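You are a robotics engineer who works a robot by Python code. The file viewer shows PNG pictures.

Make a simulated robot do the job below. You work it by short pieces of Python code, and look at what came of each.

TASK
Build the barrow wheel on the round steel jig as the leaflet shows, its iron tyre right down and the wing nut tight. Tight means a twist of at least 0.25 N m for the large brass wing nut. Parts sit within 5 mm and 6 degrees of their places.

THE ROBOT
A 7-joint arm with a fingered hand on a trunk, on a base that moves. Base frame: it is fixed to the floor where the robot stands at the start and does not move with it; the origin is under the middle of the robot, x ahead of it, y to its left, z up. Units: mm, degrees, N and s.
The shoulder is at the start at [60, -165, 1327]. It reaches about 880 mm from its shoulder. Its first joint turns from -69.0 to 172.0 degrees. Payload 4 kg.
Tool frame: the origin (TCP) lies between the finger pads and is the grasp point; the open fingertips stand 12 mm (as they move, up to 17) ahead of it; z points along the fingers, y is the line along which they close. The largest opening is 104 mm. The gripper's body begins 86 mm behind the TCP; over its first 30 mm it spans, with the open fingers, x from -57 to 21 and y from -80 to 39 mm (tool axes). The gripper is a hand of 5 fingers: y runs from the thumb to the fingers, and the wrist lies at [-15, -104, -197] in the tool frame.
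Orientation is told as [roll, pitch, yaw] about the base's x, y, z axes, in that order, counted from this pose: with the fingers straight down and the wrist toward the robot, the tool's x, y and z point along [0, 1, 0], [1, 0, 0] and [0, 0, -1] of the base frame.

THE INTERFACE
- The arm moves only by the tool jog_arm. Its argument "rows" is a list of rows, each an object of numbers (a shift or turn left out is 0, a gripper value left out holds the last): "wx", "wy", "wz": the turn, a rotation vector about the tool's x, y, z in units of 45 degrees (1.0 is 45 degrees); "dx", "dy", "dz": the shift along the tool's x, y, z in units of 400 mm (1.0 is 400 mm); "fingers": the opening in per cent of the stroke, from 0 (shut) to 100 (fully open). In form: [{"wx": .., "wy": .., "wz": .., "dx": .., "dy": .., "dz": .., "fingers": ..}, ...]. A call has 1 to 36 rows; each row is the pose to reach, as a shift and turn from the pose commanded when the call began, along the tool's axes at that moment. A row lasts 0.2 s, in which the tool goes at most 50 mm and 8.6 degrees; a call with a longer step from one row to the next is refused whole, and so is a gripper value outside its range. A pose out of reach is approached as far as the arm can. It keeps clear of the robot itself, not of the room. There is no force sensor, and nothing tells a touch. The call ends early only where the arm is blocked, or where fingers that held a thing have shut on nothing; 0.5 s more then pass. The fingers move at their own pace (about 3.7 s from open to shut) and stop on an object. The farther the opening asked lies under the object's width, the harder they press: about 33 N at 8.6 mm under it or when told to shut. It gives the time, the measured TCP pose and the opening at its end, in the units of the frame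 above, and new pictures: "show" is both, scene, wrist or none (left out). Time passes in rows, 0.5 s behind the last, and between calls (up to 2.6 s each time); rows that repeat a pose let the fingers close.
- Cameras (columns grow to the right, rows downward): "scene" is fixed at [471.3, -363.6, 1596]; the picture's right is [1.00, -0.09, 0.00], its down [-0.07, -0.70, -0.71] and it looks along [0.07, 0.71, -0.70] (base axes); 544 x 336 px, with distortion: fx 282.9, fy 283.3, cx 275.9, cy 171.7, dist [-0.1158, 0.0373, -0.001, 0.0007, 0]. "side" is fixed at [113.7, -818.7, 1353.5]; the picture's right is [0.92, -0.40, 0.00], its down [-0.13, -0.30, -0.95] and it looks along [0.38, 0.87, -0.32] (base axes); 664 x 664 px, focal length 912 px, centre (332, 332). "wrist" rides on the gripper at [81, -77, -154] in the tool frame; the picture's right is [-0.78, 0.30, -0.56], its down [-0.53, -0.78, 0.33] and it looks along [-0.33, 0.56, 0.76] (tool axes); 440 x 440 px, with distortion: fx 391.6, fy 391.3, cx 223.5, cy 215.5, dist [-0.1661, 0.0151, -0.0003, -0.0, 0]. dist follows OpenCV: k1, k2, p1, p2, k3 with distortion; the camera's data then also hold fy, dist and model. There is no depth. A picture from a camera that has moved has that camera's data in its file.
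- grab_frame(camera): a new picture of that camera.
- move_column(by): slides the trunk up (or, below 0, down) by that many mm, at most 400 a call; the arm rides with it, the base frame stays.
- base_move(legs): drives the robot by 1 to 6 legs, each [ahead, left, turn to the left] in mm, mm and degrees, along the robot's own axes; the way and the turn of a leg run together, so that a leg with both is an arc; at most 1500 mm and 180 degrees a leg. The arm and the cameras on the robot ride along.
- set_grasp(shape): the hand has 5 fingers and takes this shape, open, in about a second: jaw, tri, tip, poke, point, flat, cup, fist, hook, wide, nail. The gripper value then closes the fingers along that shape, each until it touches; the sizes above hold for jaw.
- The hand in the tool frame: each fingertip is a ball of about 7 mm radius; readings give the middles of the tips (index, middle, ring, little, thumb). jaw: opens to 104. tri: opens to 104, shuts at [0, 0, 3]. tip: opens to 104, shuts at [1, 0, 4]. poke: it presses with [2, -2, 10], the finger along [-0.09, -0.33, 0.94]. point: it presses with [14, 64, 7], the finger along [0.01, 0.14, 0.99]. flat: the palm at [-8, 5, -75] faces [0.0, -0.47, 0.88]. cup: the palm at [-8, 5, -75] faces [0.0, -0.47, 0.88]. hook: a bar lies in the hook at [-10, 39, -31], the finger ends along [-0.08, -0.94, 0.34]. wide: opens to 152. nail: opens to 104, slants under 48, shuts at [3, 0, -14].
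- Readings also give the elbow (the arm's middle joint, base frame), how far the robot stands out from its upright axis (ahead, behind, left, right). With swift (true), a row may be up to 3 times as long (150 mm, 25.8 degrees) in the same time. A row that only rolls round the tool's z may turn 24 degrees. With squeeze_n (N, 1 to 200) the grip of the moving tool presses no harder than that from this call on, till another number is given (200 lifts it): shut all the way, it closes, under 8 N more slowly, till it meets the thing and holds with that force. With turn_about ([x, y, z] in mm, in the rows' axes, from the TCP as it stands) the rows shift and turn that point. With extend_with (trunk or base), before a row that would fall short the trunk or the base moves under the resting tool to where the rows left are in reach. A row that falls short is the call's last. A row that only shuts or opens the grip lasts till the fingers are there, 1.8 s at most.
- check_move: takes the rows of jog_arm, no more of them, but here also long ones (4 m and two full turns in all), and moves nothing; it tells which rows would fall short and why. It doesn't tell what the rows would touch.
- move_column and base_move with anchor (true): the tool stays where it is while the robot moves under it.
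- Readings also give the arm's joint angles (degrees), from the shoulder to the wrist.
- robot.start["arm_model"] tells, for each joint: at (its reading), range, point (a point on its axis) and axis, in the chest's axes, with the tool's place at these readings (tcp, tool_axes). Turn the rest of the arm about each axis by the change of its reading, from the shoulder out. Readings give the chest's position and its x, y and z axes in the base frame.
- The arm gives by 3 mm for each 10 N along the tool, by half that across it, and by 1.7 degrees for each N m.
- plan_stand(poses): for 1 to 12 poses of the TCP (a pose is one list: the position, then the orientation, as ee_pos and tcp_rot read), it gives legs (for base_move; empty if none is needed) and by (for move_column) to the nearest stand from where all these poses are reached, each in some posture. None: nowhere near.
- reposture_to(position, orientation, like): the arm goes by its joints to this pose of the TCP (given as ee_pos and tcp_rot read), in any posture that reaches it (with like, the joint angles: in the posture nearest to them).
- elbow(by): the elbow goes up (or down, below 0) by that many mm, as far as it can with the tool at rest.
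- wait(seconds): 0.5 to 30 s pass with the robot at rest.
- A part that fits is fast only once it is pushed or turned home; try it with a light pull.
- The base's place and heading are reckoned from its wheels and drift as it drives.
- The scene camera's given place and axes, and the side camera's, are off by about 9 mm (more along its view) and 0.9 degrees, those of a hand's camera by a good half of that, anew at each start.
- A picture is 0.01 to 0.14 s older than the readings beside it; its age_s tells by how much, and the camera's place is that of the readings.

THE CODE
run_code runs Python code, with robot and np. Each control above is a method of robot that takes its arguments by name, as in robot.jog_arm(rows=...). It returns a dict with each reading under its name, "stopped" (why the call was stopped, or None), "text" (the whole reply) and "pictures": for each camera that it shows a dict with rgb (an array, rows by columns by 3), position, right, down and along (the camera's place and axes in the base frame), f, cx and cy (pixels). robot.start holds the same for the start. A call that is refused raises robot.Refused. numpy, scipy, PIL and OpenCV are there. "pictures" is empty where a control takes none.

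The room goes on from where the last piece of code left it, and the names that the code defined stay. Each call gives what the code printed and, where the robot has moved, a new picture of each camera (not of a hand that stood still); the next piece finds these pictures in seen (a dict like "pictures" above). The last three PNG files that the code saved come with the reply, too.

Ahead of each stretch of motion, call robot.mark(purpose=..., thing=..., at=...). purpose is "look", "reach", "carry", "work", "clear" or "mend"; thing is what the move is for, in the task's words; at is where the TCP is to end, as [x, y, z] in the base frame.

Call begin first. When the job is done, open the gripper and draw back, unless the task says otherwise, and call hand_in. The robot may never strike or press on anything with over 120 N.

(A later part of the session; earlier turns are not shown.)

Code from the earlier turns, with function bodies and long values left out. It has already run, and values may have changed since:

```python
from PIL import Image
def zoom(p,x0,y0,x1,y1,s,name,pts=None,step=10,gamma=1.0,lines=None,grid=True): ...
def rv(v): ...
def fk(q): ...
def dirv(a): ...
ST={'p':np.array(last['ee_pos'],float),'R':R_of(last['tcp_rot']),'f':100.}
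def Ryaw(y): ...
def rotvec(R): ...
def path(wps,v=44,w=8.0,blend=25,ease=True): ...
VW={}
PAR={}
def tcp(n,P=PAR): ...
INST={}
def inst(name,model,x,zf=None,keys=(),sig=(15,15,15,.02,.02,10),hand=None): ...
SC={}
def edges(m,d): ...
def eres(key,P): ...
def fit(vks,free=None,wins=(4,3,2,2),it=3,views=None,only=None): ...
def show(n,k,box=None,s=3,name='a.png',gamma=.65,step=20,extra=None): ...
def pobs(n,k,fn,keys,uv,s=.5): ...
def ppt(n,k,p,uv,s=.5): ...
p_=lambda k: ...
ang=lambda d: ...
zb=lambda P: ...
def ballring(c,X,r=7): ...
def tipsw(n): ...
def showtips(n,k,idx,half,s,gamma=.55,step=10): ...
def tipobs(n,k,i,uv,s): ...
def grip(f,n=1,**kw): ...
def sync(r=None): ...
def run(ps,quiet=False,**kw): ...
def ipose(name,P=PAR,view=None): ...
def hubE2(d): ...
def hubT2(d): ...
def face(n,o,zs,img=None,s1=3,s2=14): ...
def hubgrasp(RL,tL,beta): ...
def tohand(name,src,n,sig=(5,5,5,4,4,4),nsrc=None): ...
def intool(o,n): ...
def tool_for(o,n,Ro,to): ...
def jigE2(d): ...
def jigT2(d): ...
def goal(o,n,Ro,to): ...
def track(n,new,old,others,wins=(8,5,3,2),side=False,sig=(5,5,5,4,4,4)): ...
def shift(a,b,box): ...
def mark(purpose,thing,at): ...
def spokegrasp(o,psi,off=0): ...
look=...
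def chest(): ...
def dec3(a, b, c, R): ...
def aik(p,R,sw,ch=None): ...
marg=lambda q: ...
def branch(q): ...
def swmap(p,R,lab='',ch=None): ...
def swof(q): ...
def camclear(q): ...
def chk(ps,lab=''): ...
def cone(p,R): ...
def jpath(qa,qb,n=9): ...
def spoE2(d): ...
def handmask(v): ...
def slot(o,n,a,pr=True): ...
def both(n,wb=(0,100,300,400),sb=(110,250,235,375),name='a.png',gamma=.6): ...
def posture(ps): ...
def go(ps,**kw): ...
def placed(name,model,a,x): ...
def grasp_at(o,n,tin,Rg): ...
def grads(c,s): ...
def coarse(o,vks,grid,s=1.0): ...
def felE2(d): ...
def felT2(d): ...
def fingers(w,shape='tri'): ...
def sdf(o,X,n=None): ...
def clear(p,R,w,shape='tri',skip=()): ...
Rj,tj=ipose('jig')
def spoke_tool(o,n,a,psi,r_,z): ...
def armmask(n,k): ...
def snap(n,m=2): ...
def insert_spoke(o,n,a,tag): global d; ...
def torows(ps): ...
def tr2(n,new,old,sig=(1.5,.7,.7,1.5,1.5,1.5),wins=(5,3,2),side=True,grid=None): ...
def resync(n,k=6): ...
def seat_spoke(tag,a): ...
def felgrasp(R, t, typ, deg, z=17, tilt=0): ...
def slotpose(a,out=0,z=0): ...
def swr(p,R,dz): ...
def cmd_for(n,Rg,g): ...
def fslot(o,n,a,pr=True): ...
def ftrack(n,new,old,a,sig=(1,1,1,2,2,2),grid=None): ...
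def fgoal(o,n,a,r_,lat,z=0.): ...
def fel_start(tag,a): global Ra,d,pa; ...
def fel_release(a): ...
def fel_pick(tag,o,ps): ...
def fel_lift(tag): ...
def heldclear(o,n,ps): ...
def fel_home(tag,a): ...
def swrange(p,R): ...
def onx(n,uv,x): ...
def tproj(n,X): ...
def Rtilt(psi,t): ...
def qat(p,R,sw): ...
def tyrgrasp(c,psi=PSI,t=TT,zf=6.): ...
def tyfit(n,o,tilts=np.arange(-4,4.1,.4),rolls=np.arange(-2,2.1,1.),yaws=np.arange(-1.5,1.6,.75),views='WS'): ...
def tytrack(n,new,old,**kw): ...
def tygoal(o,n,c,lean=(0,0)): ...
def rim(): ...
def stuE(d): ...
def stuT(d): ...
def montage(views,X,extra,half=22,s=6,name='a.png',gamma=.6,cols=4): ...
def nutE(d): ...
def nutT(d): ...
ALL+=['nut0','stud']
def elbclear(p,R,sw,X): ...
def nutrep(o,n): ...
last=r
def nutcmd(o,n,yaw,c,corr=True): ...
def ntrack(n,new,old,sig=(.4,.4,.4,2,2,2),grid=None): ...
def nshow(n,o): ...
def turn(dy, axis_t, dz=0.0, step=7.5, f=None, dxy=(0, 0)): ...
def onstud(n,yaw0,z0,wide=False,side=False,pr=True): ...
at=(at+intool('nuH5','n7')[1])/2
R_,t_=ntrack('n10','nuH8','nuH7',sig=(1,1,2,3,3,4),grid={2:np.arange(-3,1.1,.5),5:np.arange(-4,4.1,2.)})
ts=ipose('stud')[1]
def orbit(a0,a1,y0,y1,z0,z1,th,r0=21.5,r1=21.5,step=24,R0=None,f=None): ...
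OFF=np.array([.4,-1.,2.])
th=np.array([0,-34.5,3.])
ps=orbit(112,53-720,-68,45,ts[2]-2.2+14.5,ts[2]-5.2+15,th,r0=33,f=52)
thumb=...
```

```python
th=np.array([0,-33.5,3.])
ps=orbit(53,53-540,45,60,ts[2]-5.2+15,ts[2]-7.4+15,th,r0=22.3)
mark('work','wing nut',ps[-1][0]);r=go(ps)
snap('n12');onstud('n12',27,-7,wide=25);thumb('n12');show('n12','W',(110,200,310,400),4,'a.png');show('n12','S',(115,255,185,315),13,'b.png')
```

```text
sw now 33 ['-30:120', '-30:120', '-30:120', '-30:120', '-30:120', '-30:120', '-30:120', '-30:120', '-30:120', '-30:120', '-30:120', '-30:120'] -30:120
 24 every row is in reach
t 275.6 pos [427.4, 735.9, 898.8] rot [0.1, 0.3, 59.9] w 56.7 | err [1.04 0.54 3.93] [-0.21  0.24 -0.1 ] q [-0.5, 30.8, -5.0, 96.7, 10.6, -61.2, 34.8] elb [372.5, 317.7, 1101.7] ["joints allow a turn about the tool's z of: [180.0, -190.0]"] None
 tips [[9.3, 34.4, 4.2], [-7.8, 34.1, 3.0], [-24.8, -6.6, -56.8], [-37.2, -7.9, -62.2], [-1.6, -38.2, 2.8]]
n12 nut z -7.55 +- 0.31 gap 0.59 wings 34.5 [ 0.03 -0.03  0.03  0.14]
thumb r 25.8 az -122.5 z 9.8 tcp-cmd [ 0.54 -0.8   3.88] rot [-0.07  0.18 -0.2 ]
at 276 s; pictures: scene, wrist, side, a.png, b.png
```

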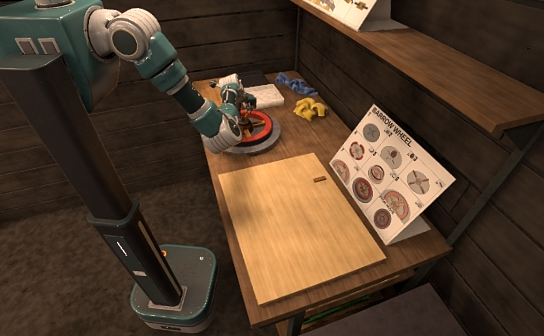

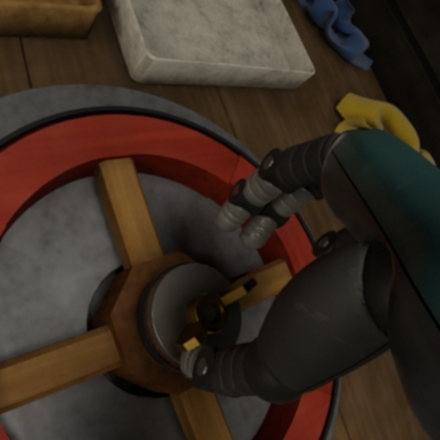

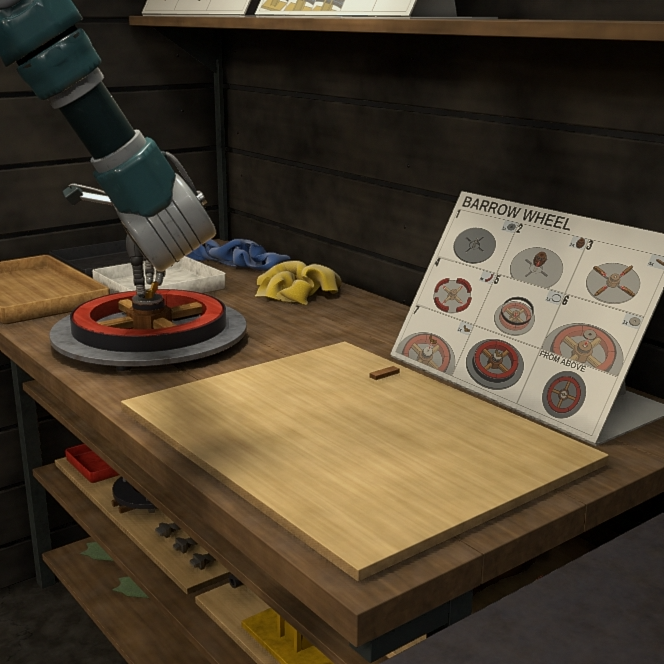

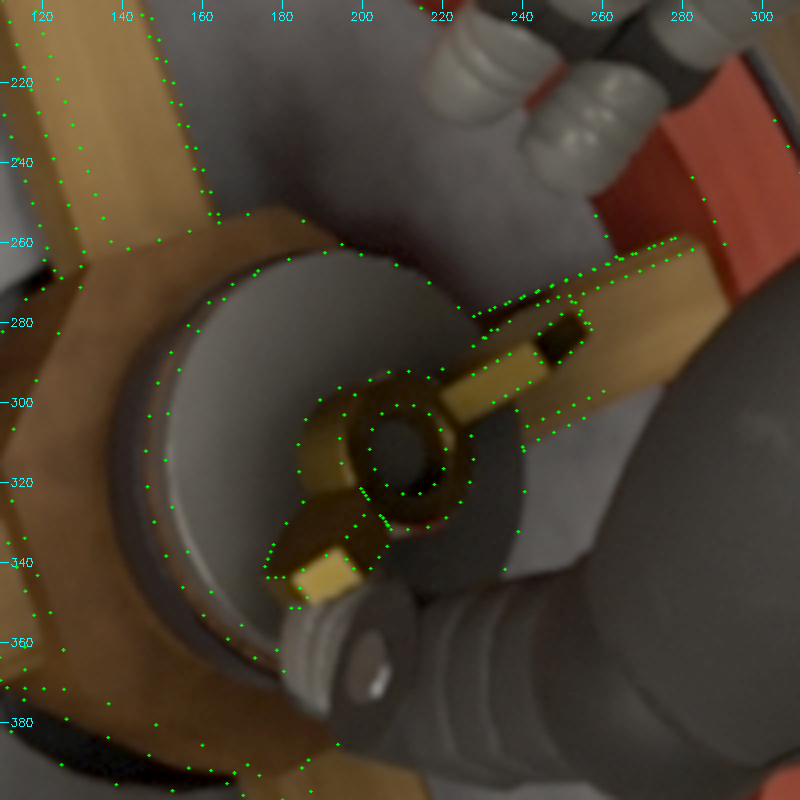

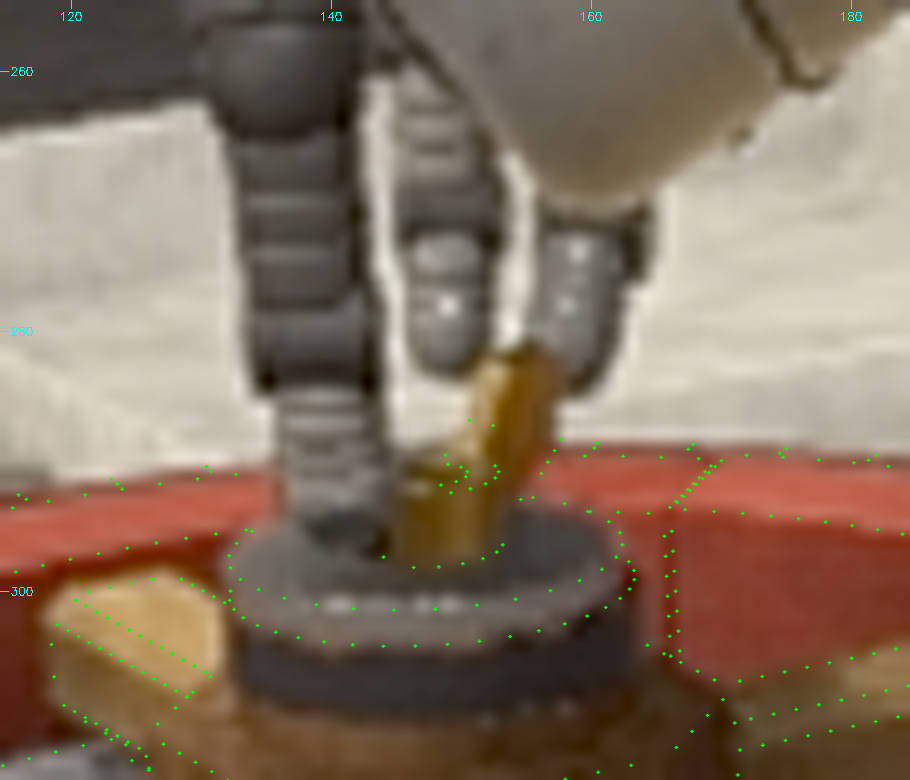

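```python
AX=np.array([-4.7,.3,3.5]);OFF=np.array([.4,-1.,3.])
Rp=Ryaw(72);pp=np.array([ts[0],ts[1],ts[2]-7.8+14])-Rp@AX-OFF
ps=[(ST['p']+(pp-ST['p'])*u,Ryaw(60+12*u),20) for u in np.linspace(0,1,7)[1:]]
sv=dict(ST);ST.update(p=pp,R=Rp,f=20);ps+=turn(-45,AX,step=7.5);ST.update(sv)
mark('work','wing nut',ps[-1][0]);r=go(ps,squeeze_n=200)
def pegrep(n,guess,wide=25):
    snap(n);z,y=onstud(n,guess,-7.8,wide=wide);Rt,pt=tcp(n);hy=ang(Rt[:,1])
    R,t=ipose('nJ'+n);T=(np.array(last['fingertips'])[[0,1,4]]@Rt.T+pt-t)@R
    print('hand yaw',round(hy,1),'hand-wing',round(hy-y,1),'tcp-cmd',pt-VW[n]['cp'],'rot err',rotvec(Rt@VW[n]['cR'].T),'tips in nut',T.round(1).tolist(),'view',PAR['v_'+n])
    show(n,'W',(130,190,330,390),4,'a.png')
pegrep('n13',27-43)
```

```text
sw now 41 ['-30:120', '-30:120', '-30:120', '-30:120', '-30:120', '-30:120', '-30:120', '-30:120', '-30:120', '-30:120', '-30:120', '-30:120', '-30:120'] -30:120
 13 every row is in reach
t 278.7 pos [420.0, 728.6, 896.6] rot [0.4, 0.0, 27.0] w 15.8 | err [-0.14  1.02  3.63] [0.36 0.18 0.  ] q [3.3, 16.3, -1.5, 95.8, -15.1, -78.4, 59.4] elb [302.7, 345.8, 1070.0] ["joints allow a turn about the tool's z of: [150.0, -230.0]"] None
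 tips [[8.9, 10.4, 3.0], [-8.4, 13.7, 5.5], [-25.0, -5.7, -58.1], [-35.9, -7.7, -64.1], [-3.1, -18.4, 3.2]]
n13 nut z -7.49 +- 0.29 gap 0.65 wings -11.1 [ 0.01 -0.01 -0.16  0.12]
hand yaw 27.0 hand-wing 38.1 tcp-cmd [0.23 0.58 4.04] rot err [0.37 0.2  0.01] tips in nut [[-1.0, 18.4, 15.3], [12.3, 6.9, 12.7], [-16.2, -8.8, 14.9]] view [ 0.73 -0.77 -0.79  0.11  0.06  0.02]
at 279 s; pictures: scene, wrist, side, a.png
```

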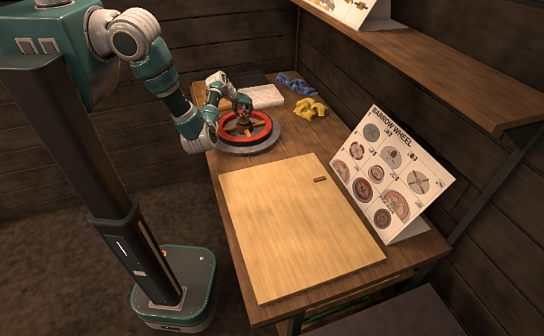

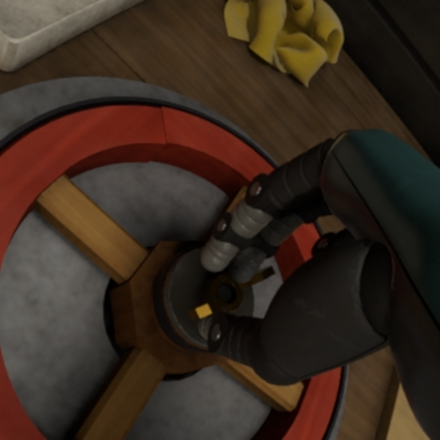

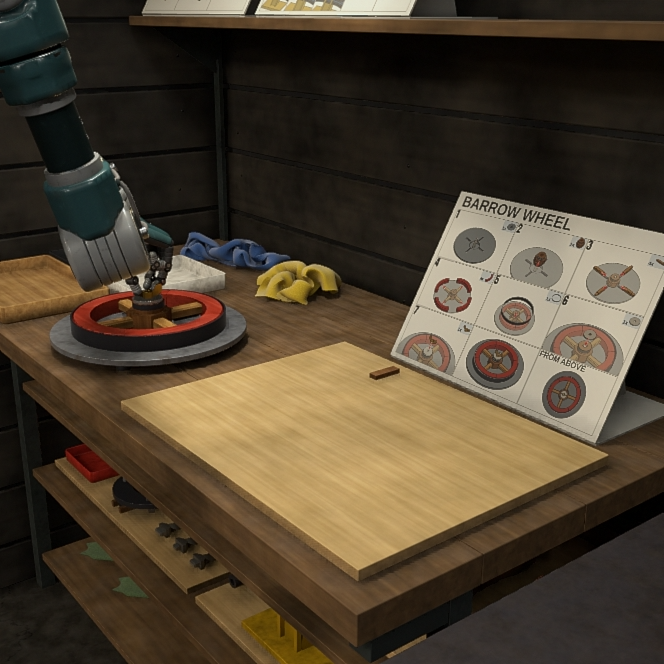

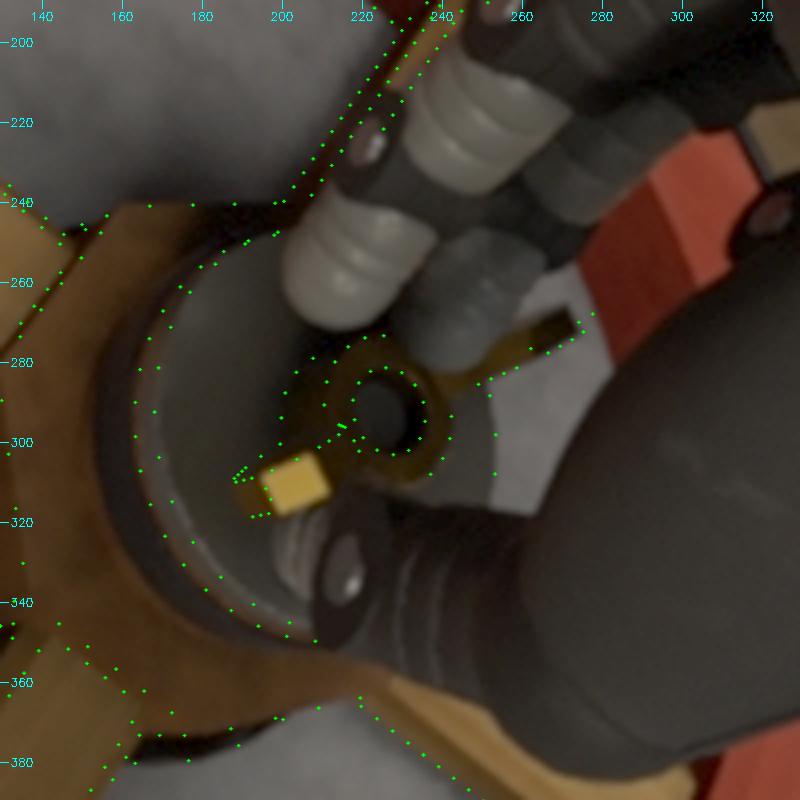

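```python
AX=np.array([-5.3,-.5,3.5])
r=go(turn(-40,AX,step=7.5));pegrep('n14',-13-36)
```

```text
sw now 21 ['-30:120', '-30:120', '-30:120', '-30:120', '-30:120', '-30:120', '-30:120'] -30:120
 7 every row is in reach
t 280.5 pos [423.9, 729.4, 897.2] rot [0.2, 0.1, -12.5] w 20.9 | err [0.12 1.72 4.23] [0.22 0.05 0.5 ] q [14.7, 10.1, -1.9, 83.1, -27.1, -99.0, 89.9] elb [272.2, 419.2, 1074.9] ["joints allow a turn about the tool's z of: [110.0, -270.0]"] None
 tips [[8.9, 16.6, 3.8], [-8.2, 18.4, 3.9], [-24.8, -5.6, -56.6], [-36.9, -7.9, -63.0], [-6.2, -19.4, 1.3]]
n14 nut z -7.61 +- 0.26 gap 0.53 wings -37.4 [-0.02 -0.02 -0.1   0.06]
hand yaw -12.5 hand-wing 24.9 tcp-cmd [-0.39  2.07  3.58] rot err [0.31 0.01 0.55] tips in nut [[7.2, 21.1, 14.2], [16.1, 6.4, 14.0], [-19.0, -7.8, 16.5]] view [ 0.92  0.15 -0.35  0.11 -0.05  0.01]
at 280 s; pictures: scene, wrist, side, a.png
```

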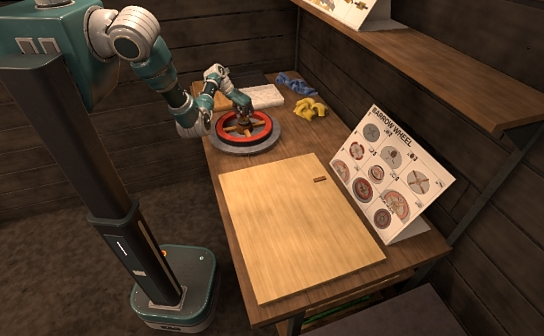

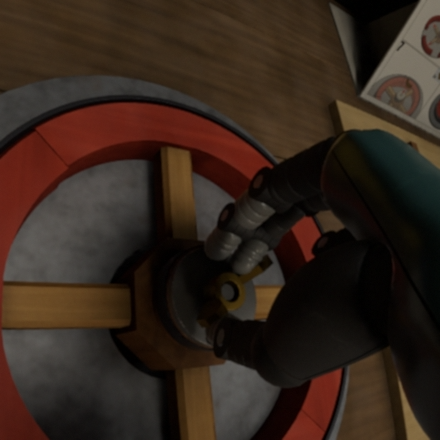

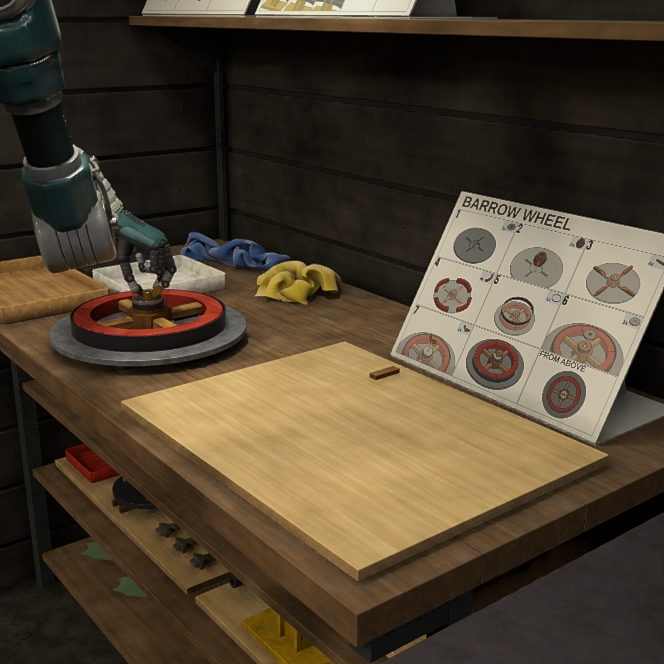

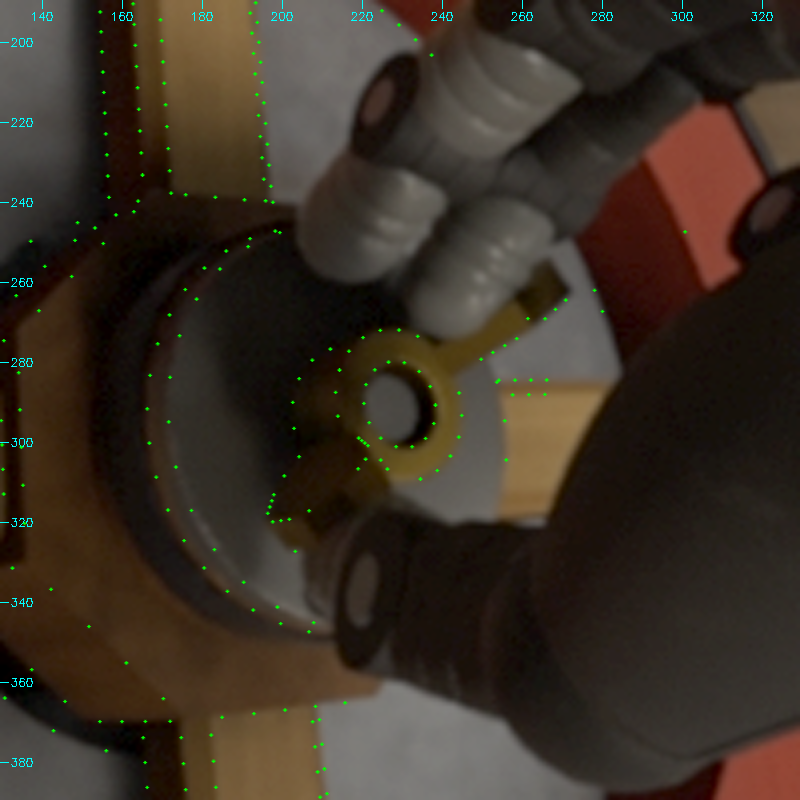

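```python
AX=np.array([-6.5,-.5,3.5])
r=go(turn(-18,AX,dz=-.5,step=5));pegrep('n15',-45,wide=15)
print('wheel yaw check',PAR['v_n15'])
```

```text
sw now 12 ['-30:120', '-30:120', '-30:120', '-30:120', '-30:120'] -30:120
 5 every row is in reach
t 281.7 pos [425.3, 731.3, 897.2] rot [0.4, 0.2, -30.1] w 21.0 | err [-0.31  4.53  4.73] [ 0.45 -0.03  0.9 ] q [20.4, 6.4, 2.6, 75.3, -31.3, -105.3, 101.4] elb [259.2, 452.8, 1083.3] ["joints allow a turn about the tool's z of: [90.0, -290.0]"] None
 tips [[8.9, 16.6, 3.8], [-6.8, 18.9, 4.1], [-24.8, -5.6, -56.6], [-36.9, -7.9, -63.0], [-9.2, -20.0, 2.0]]
n15 nut z -7.55 +- 0.26 gap 0.59 wings -48.9 [ 0.01 -0.01 -0.14  0.06]
hand yaw -30.0 hand-wing 18.9 tcp-cmd [0.19 3.43 4.38] rot err [0.32 0.1  1.02] tips in nut [[8.9, 21.0, 14.4], [16.1, 6.8, 14.0], [-19.9, -8.0, 16.1]] view [ 0.23 -0.73 -0.7  -0.06  0.01  0.14]
wheel yaw check [ 0.23 -0.73 -0.7  -0.06  0.01  0.14]
at 282 s; pictures: scene, wrist, side, a.png
```

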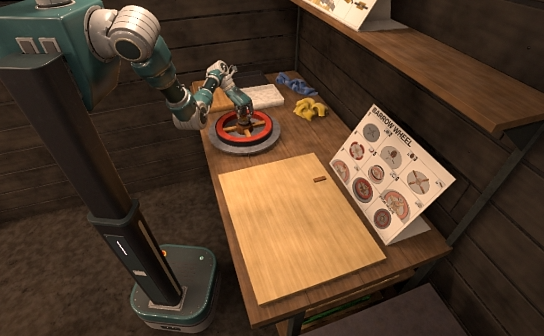

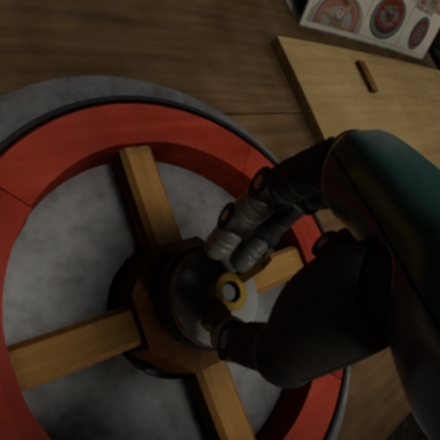

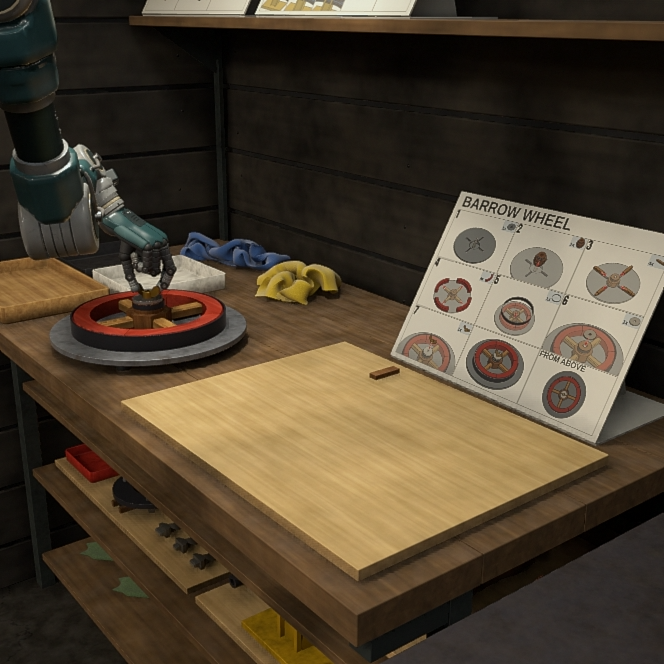

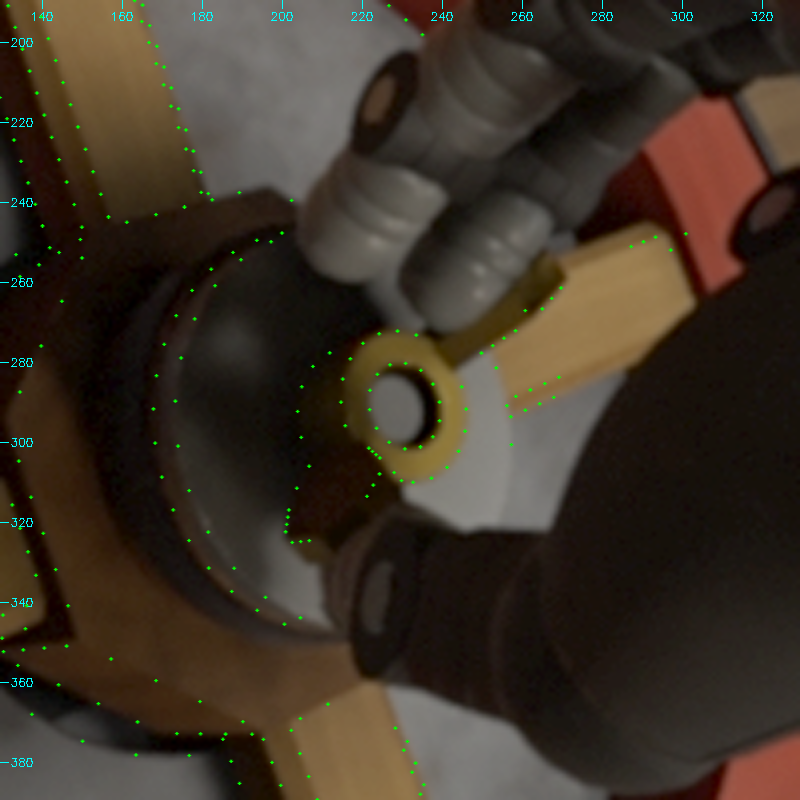

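```python
ps=turn(19,AX,step=7.5);sv=dict(ST);ST.update(p=ps[-1][0],R=ps[-1][1])
pe=np.array([405,655,1030.]);ps+=path([(ST['p']+[0,0,50],ST['R'],40,28),(pe,Ryaw(15),100)],blend=22);ST.update(sv)
mark('clear','wing nut',pe);r=go(ps)
look('e1');onstud('e1',-49,-7.7,wide=10)
for a in (0,90,180,270): fslot('G%d'%a,'e1',a)
print('tyre',ipose('tyJ')[1]-ipose('jig')[1],PAR['o_tyJ'][3:5],'washer',PAR['o_waJ'],'hub',PAR['o_hubJ'],'jig',ipose('jig')[1]-tj)
zoom(VW['e1']['W'],0,0,440,440,2,'a.png',gamma=.6);zoom(VW['e1']['S'],40,255,260,380,5,'b.png',gamma=.7);show('e1','S',(40,255,260,380),5,'c.png')
```

```text
sw now 6 ['-30:120', '-30:120', '-30:120', '-30:120', '-30:120', '-30:120', '-30:120', '-30:120', '-30:120', '-30:120', '-25:120'] -25:120
 11 every row is in reach
t 284.4 pos [403.7, 657.8, 1033.0] rot [0.1, -0.1, 14.8] w 95.9 | err [-1.3  2.8  3. ] [ 0.12 -0.07 -0.2 ] q [1.5, 21.2, -0.6, 123.4, -14.4, -110.3, 63.4] elb [328.1, 335.0, 1072.7] ["joints allow a turn about the tool's z of: [50.0, -280.0]"] None
 tips [[9.0, 59.0, 3.1], [-9.1, 59.0, 3.8], [-25.3, -7.3, -55.2], [-36.4, -8.3, -62.0], [-0.5, -58.5, 2.0]]
view [ 0.29 -0.66 -0.72 -0.06 -0.03  0.07] tcp-cmd [-1.07  1.27  2.71] M [-3.04  1.43  4.2  -0.59  0.45 -0.02]
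e1 nut z -8.06 +- 0.5 gap 0.07 wings -48.6 [ 0.05 -0.01  0.1   0.15]
mortise [100.81  -0.22  14.73] rot [ 0.18 -0.74 -0.43] tenon tip [119.87  -0.22  14.36]
mortise [100.13   0.94  14.76] rot [ 0.12 -0.72  0.15] tenon tip [119.44   0.33  14.28]
mortise [100.5    0.19  14.78] rot [-0.04 -0.65  0.05] tenon tip [120.19   1.08  14.75]
mortise [101.35   0.41  14.35] rot [-0.17 -1.17 -0.24] tenon tip [120.25   0.76  14.28]
tyre [0.49 0.13 0.27] [-0.02  0.05] washer [-0.24  0.72 52.72  0.23 -0.1  -0.  ] hub [ 0.26  0.13 14.05  0.04 -0.28  0.01] jig [-0.2  -0.65  0.32]
at 286 s; pictures: scene, wrist, side, a.png, b.png, c.png
```

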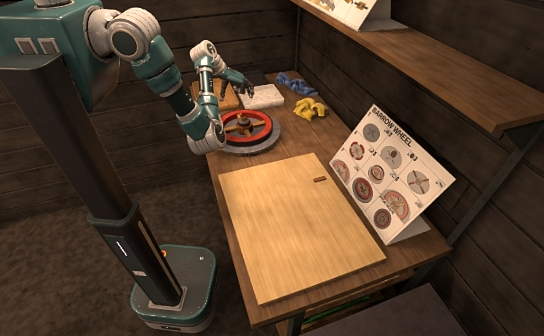

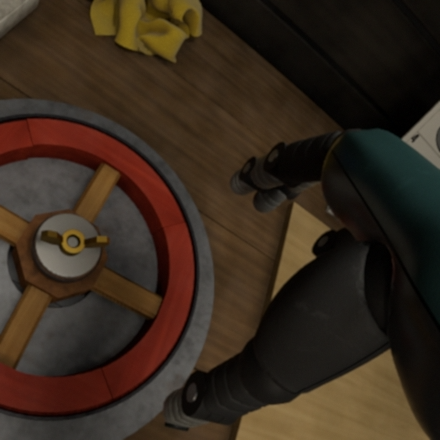

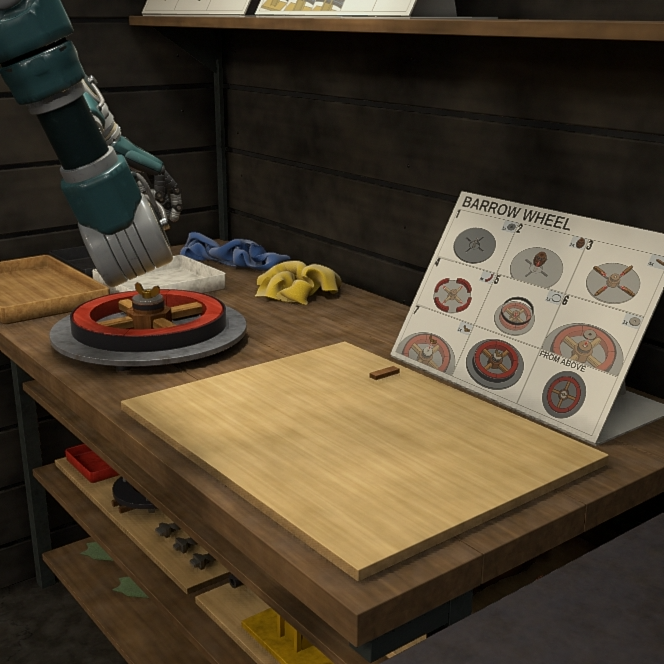

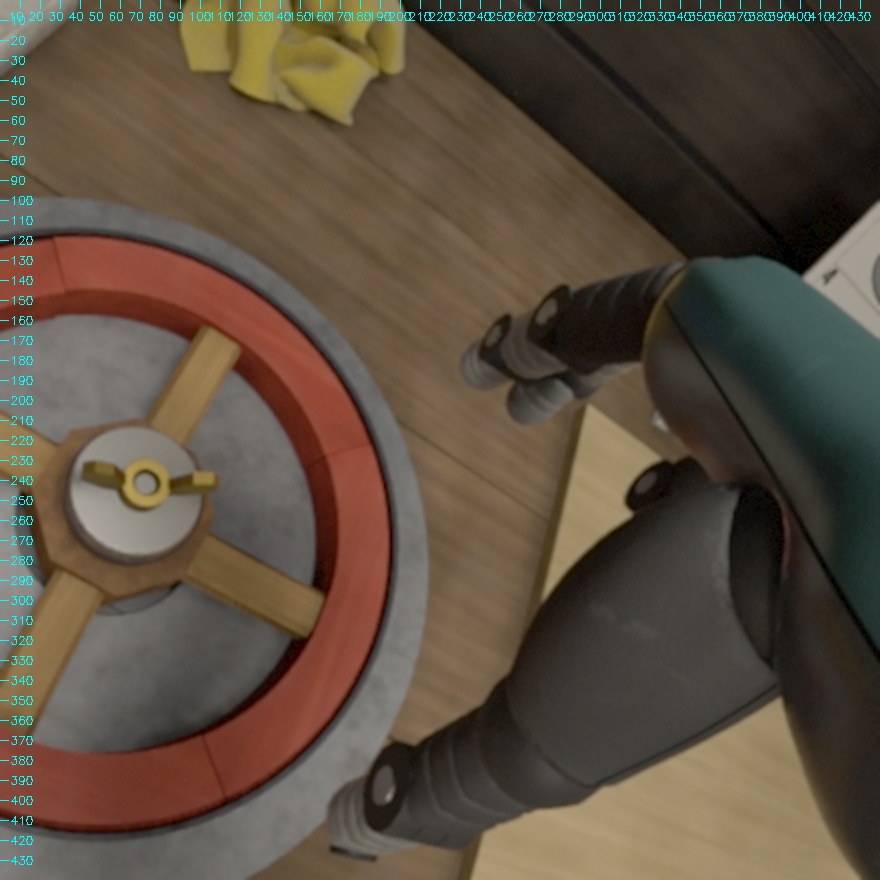

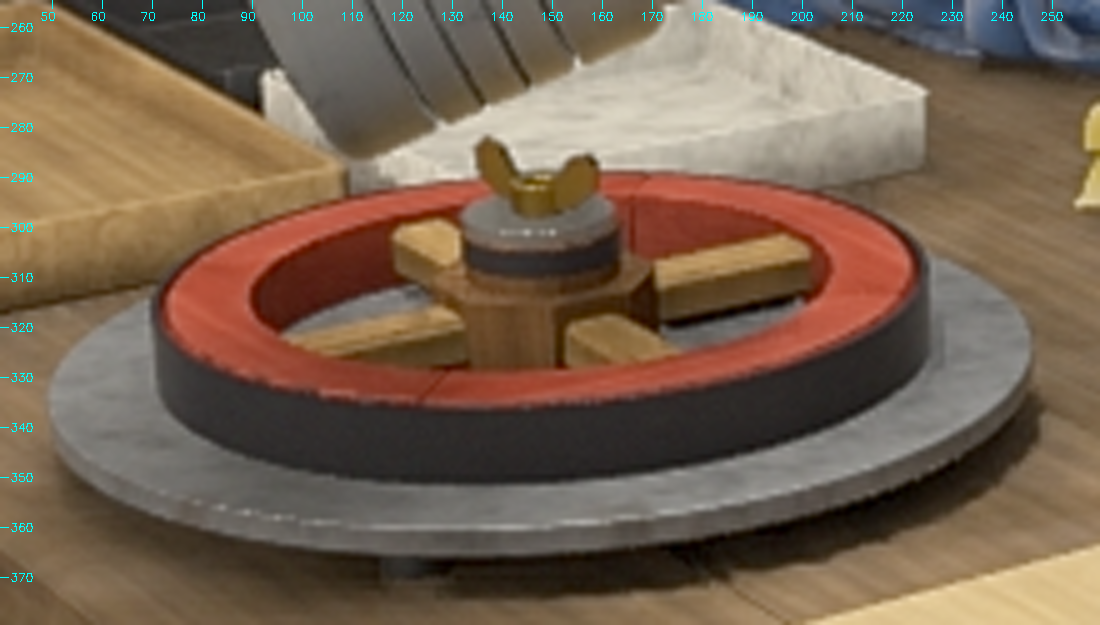

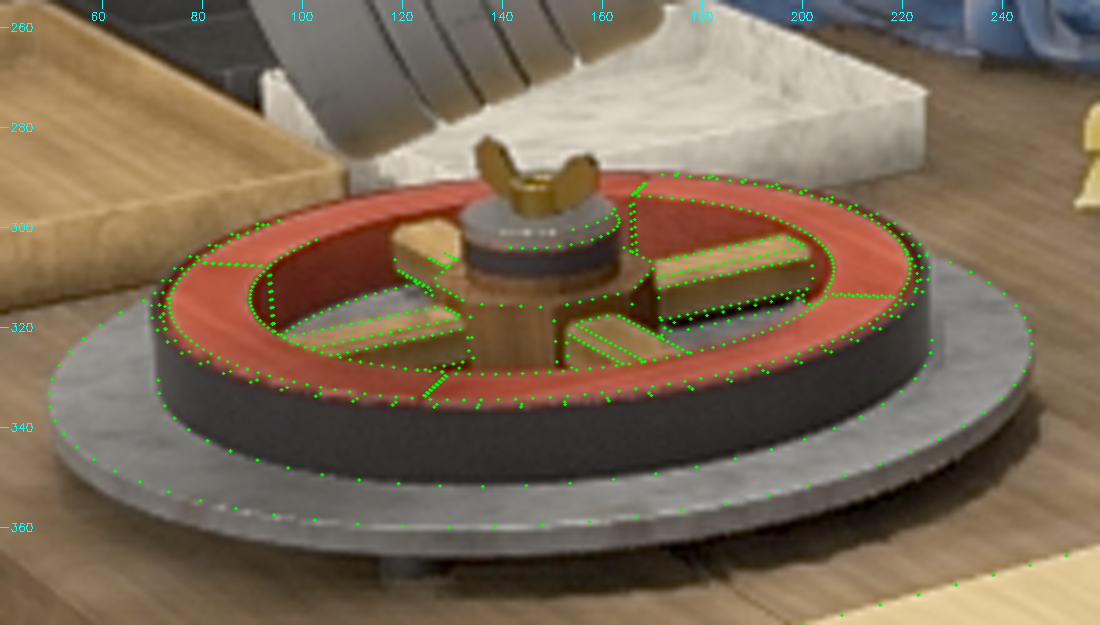

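```python
def rgb(x): return np.asarray(x['rgb'] if isinstance(x,dict) else x).astype(float)
A=rgb(VW['s0']['S'] if 'S' in VW['s0'] else robot.start['pictures']['side']);B=rgb(VW['e1']['S'])
Image.fromarray(np.uint8(np.clip(np.hstack([A,B]),0,255))).save('a.png')
Image.fromarray(np.uint8(np.clip(np.abs(A*np.median(B)/np.median(A)-B)*4,0,255))).save('b.png')
```

```text
at 286 s; pictures: a.png, b.png
```

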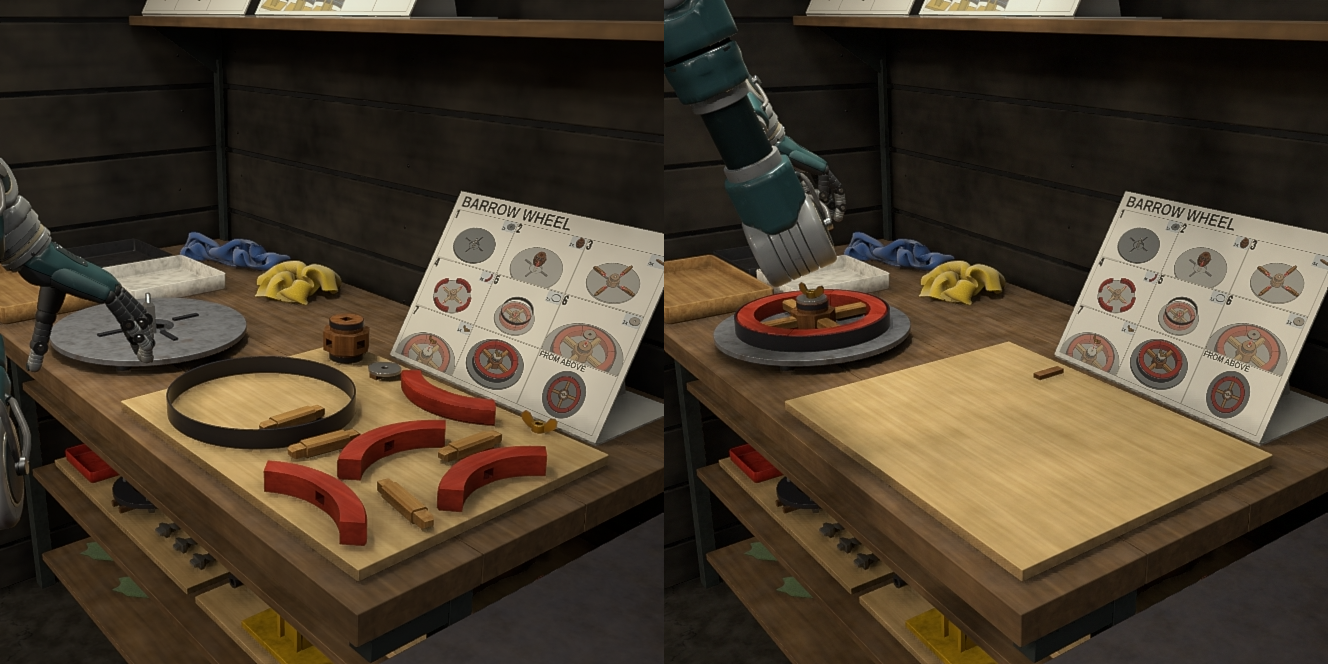

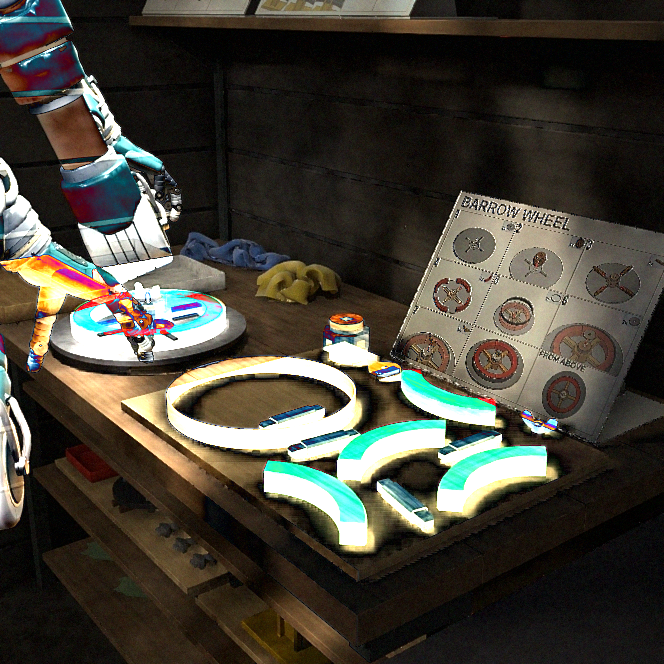

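Request:
hand_in()

```text
Handed in.
```

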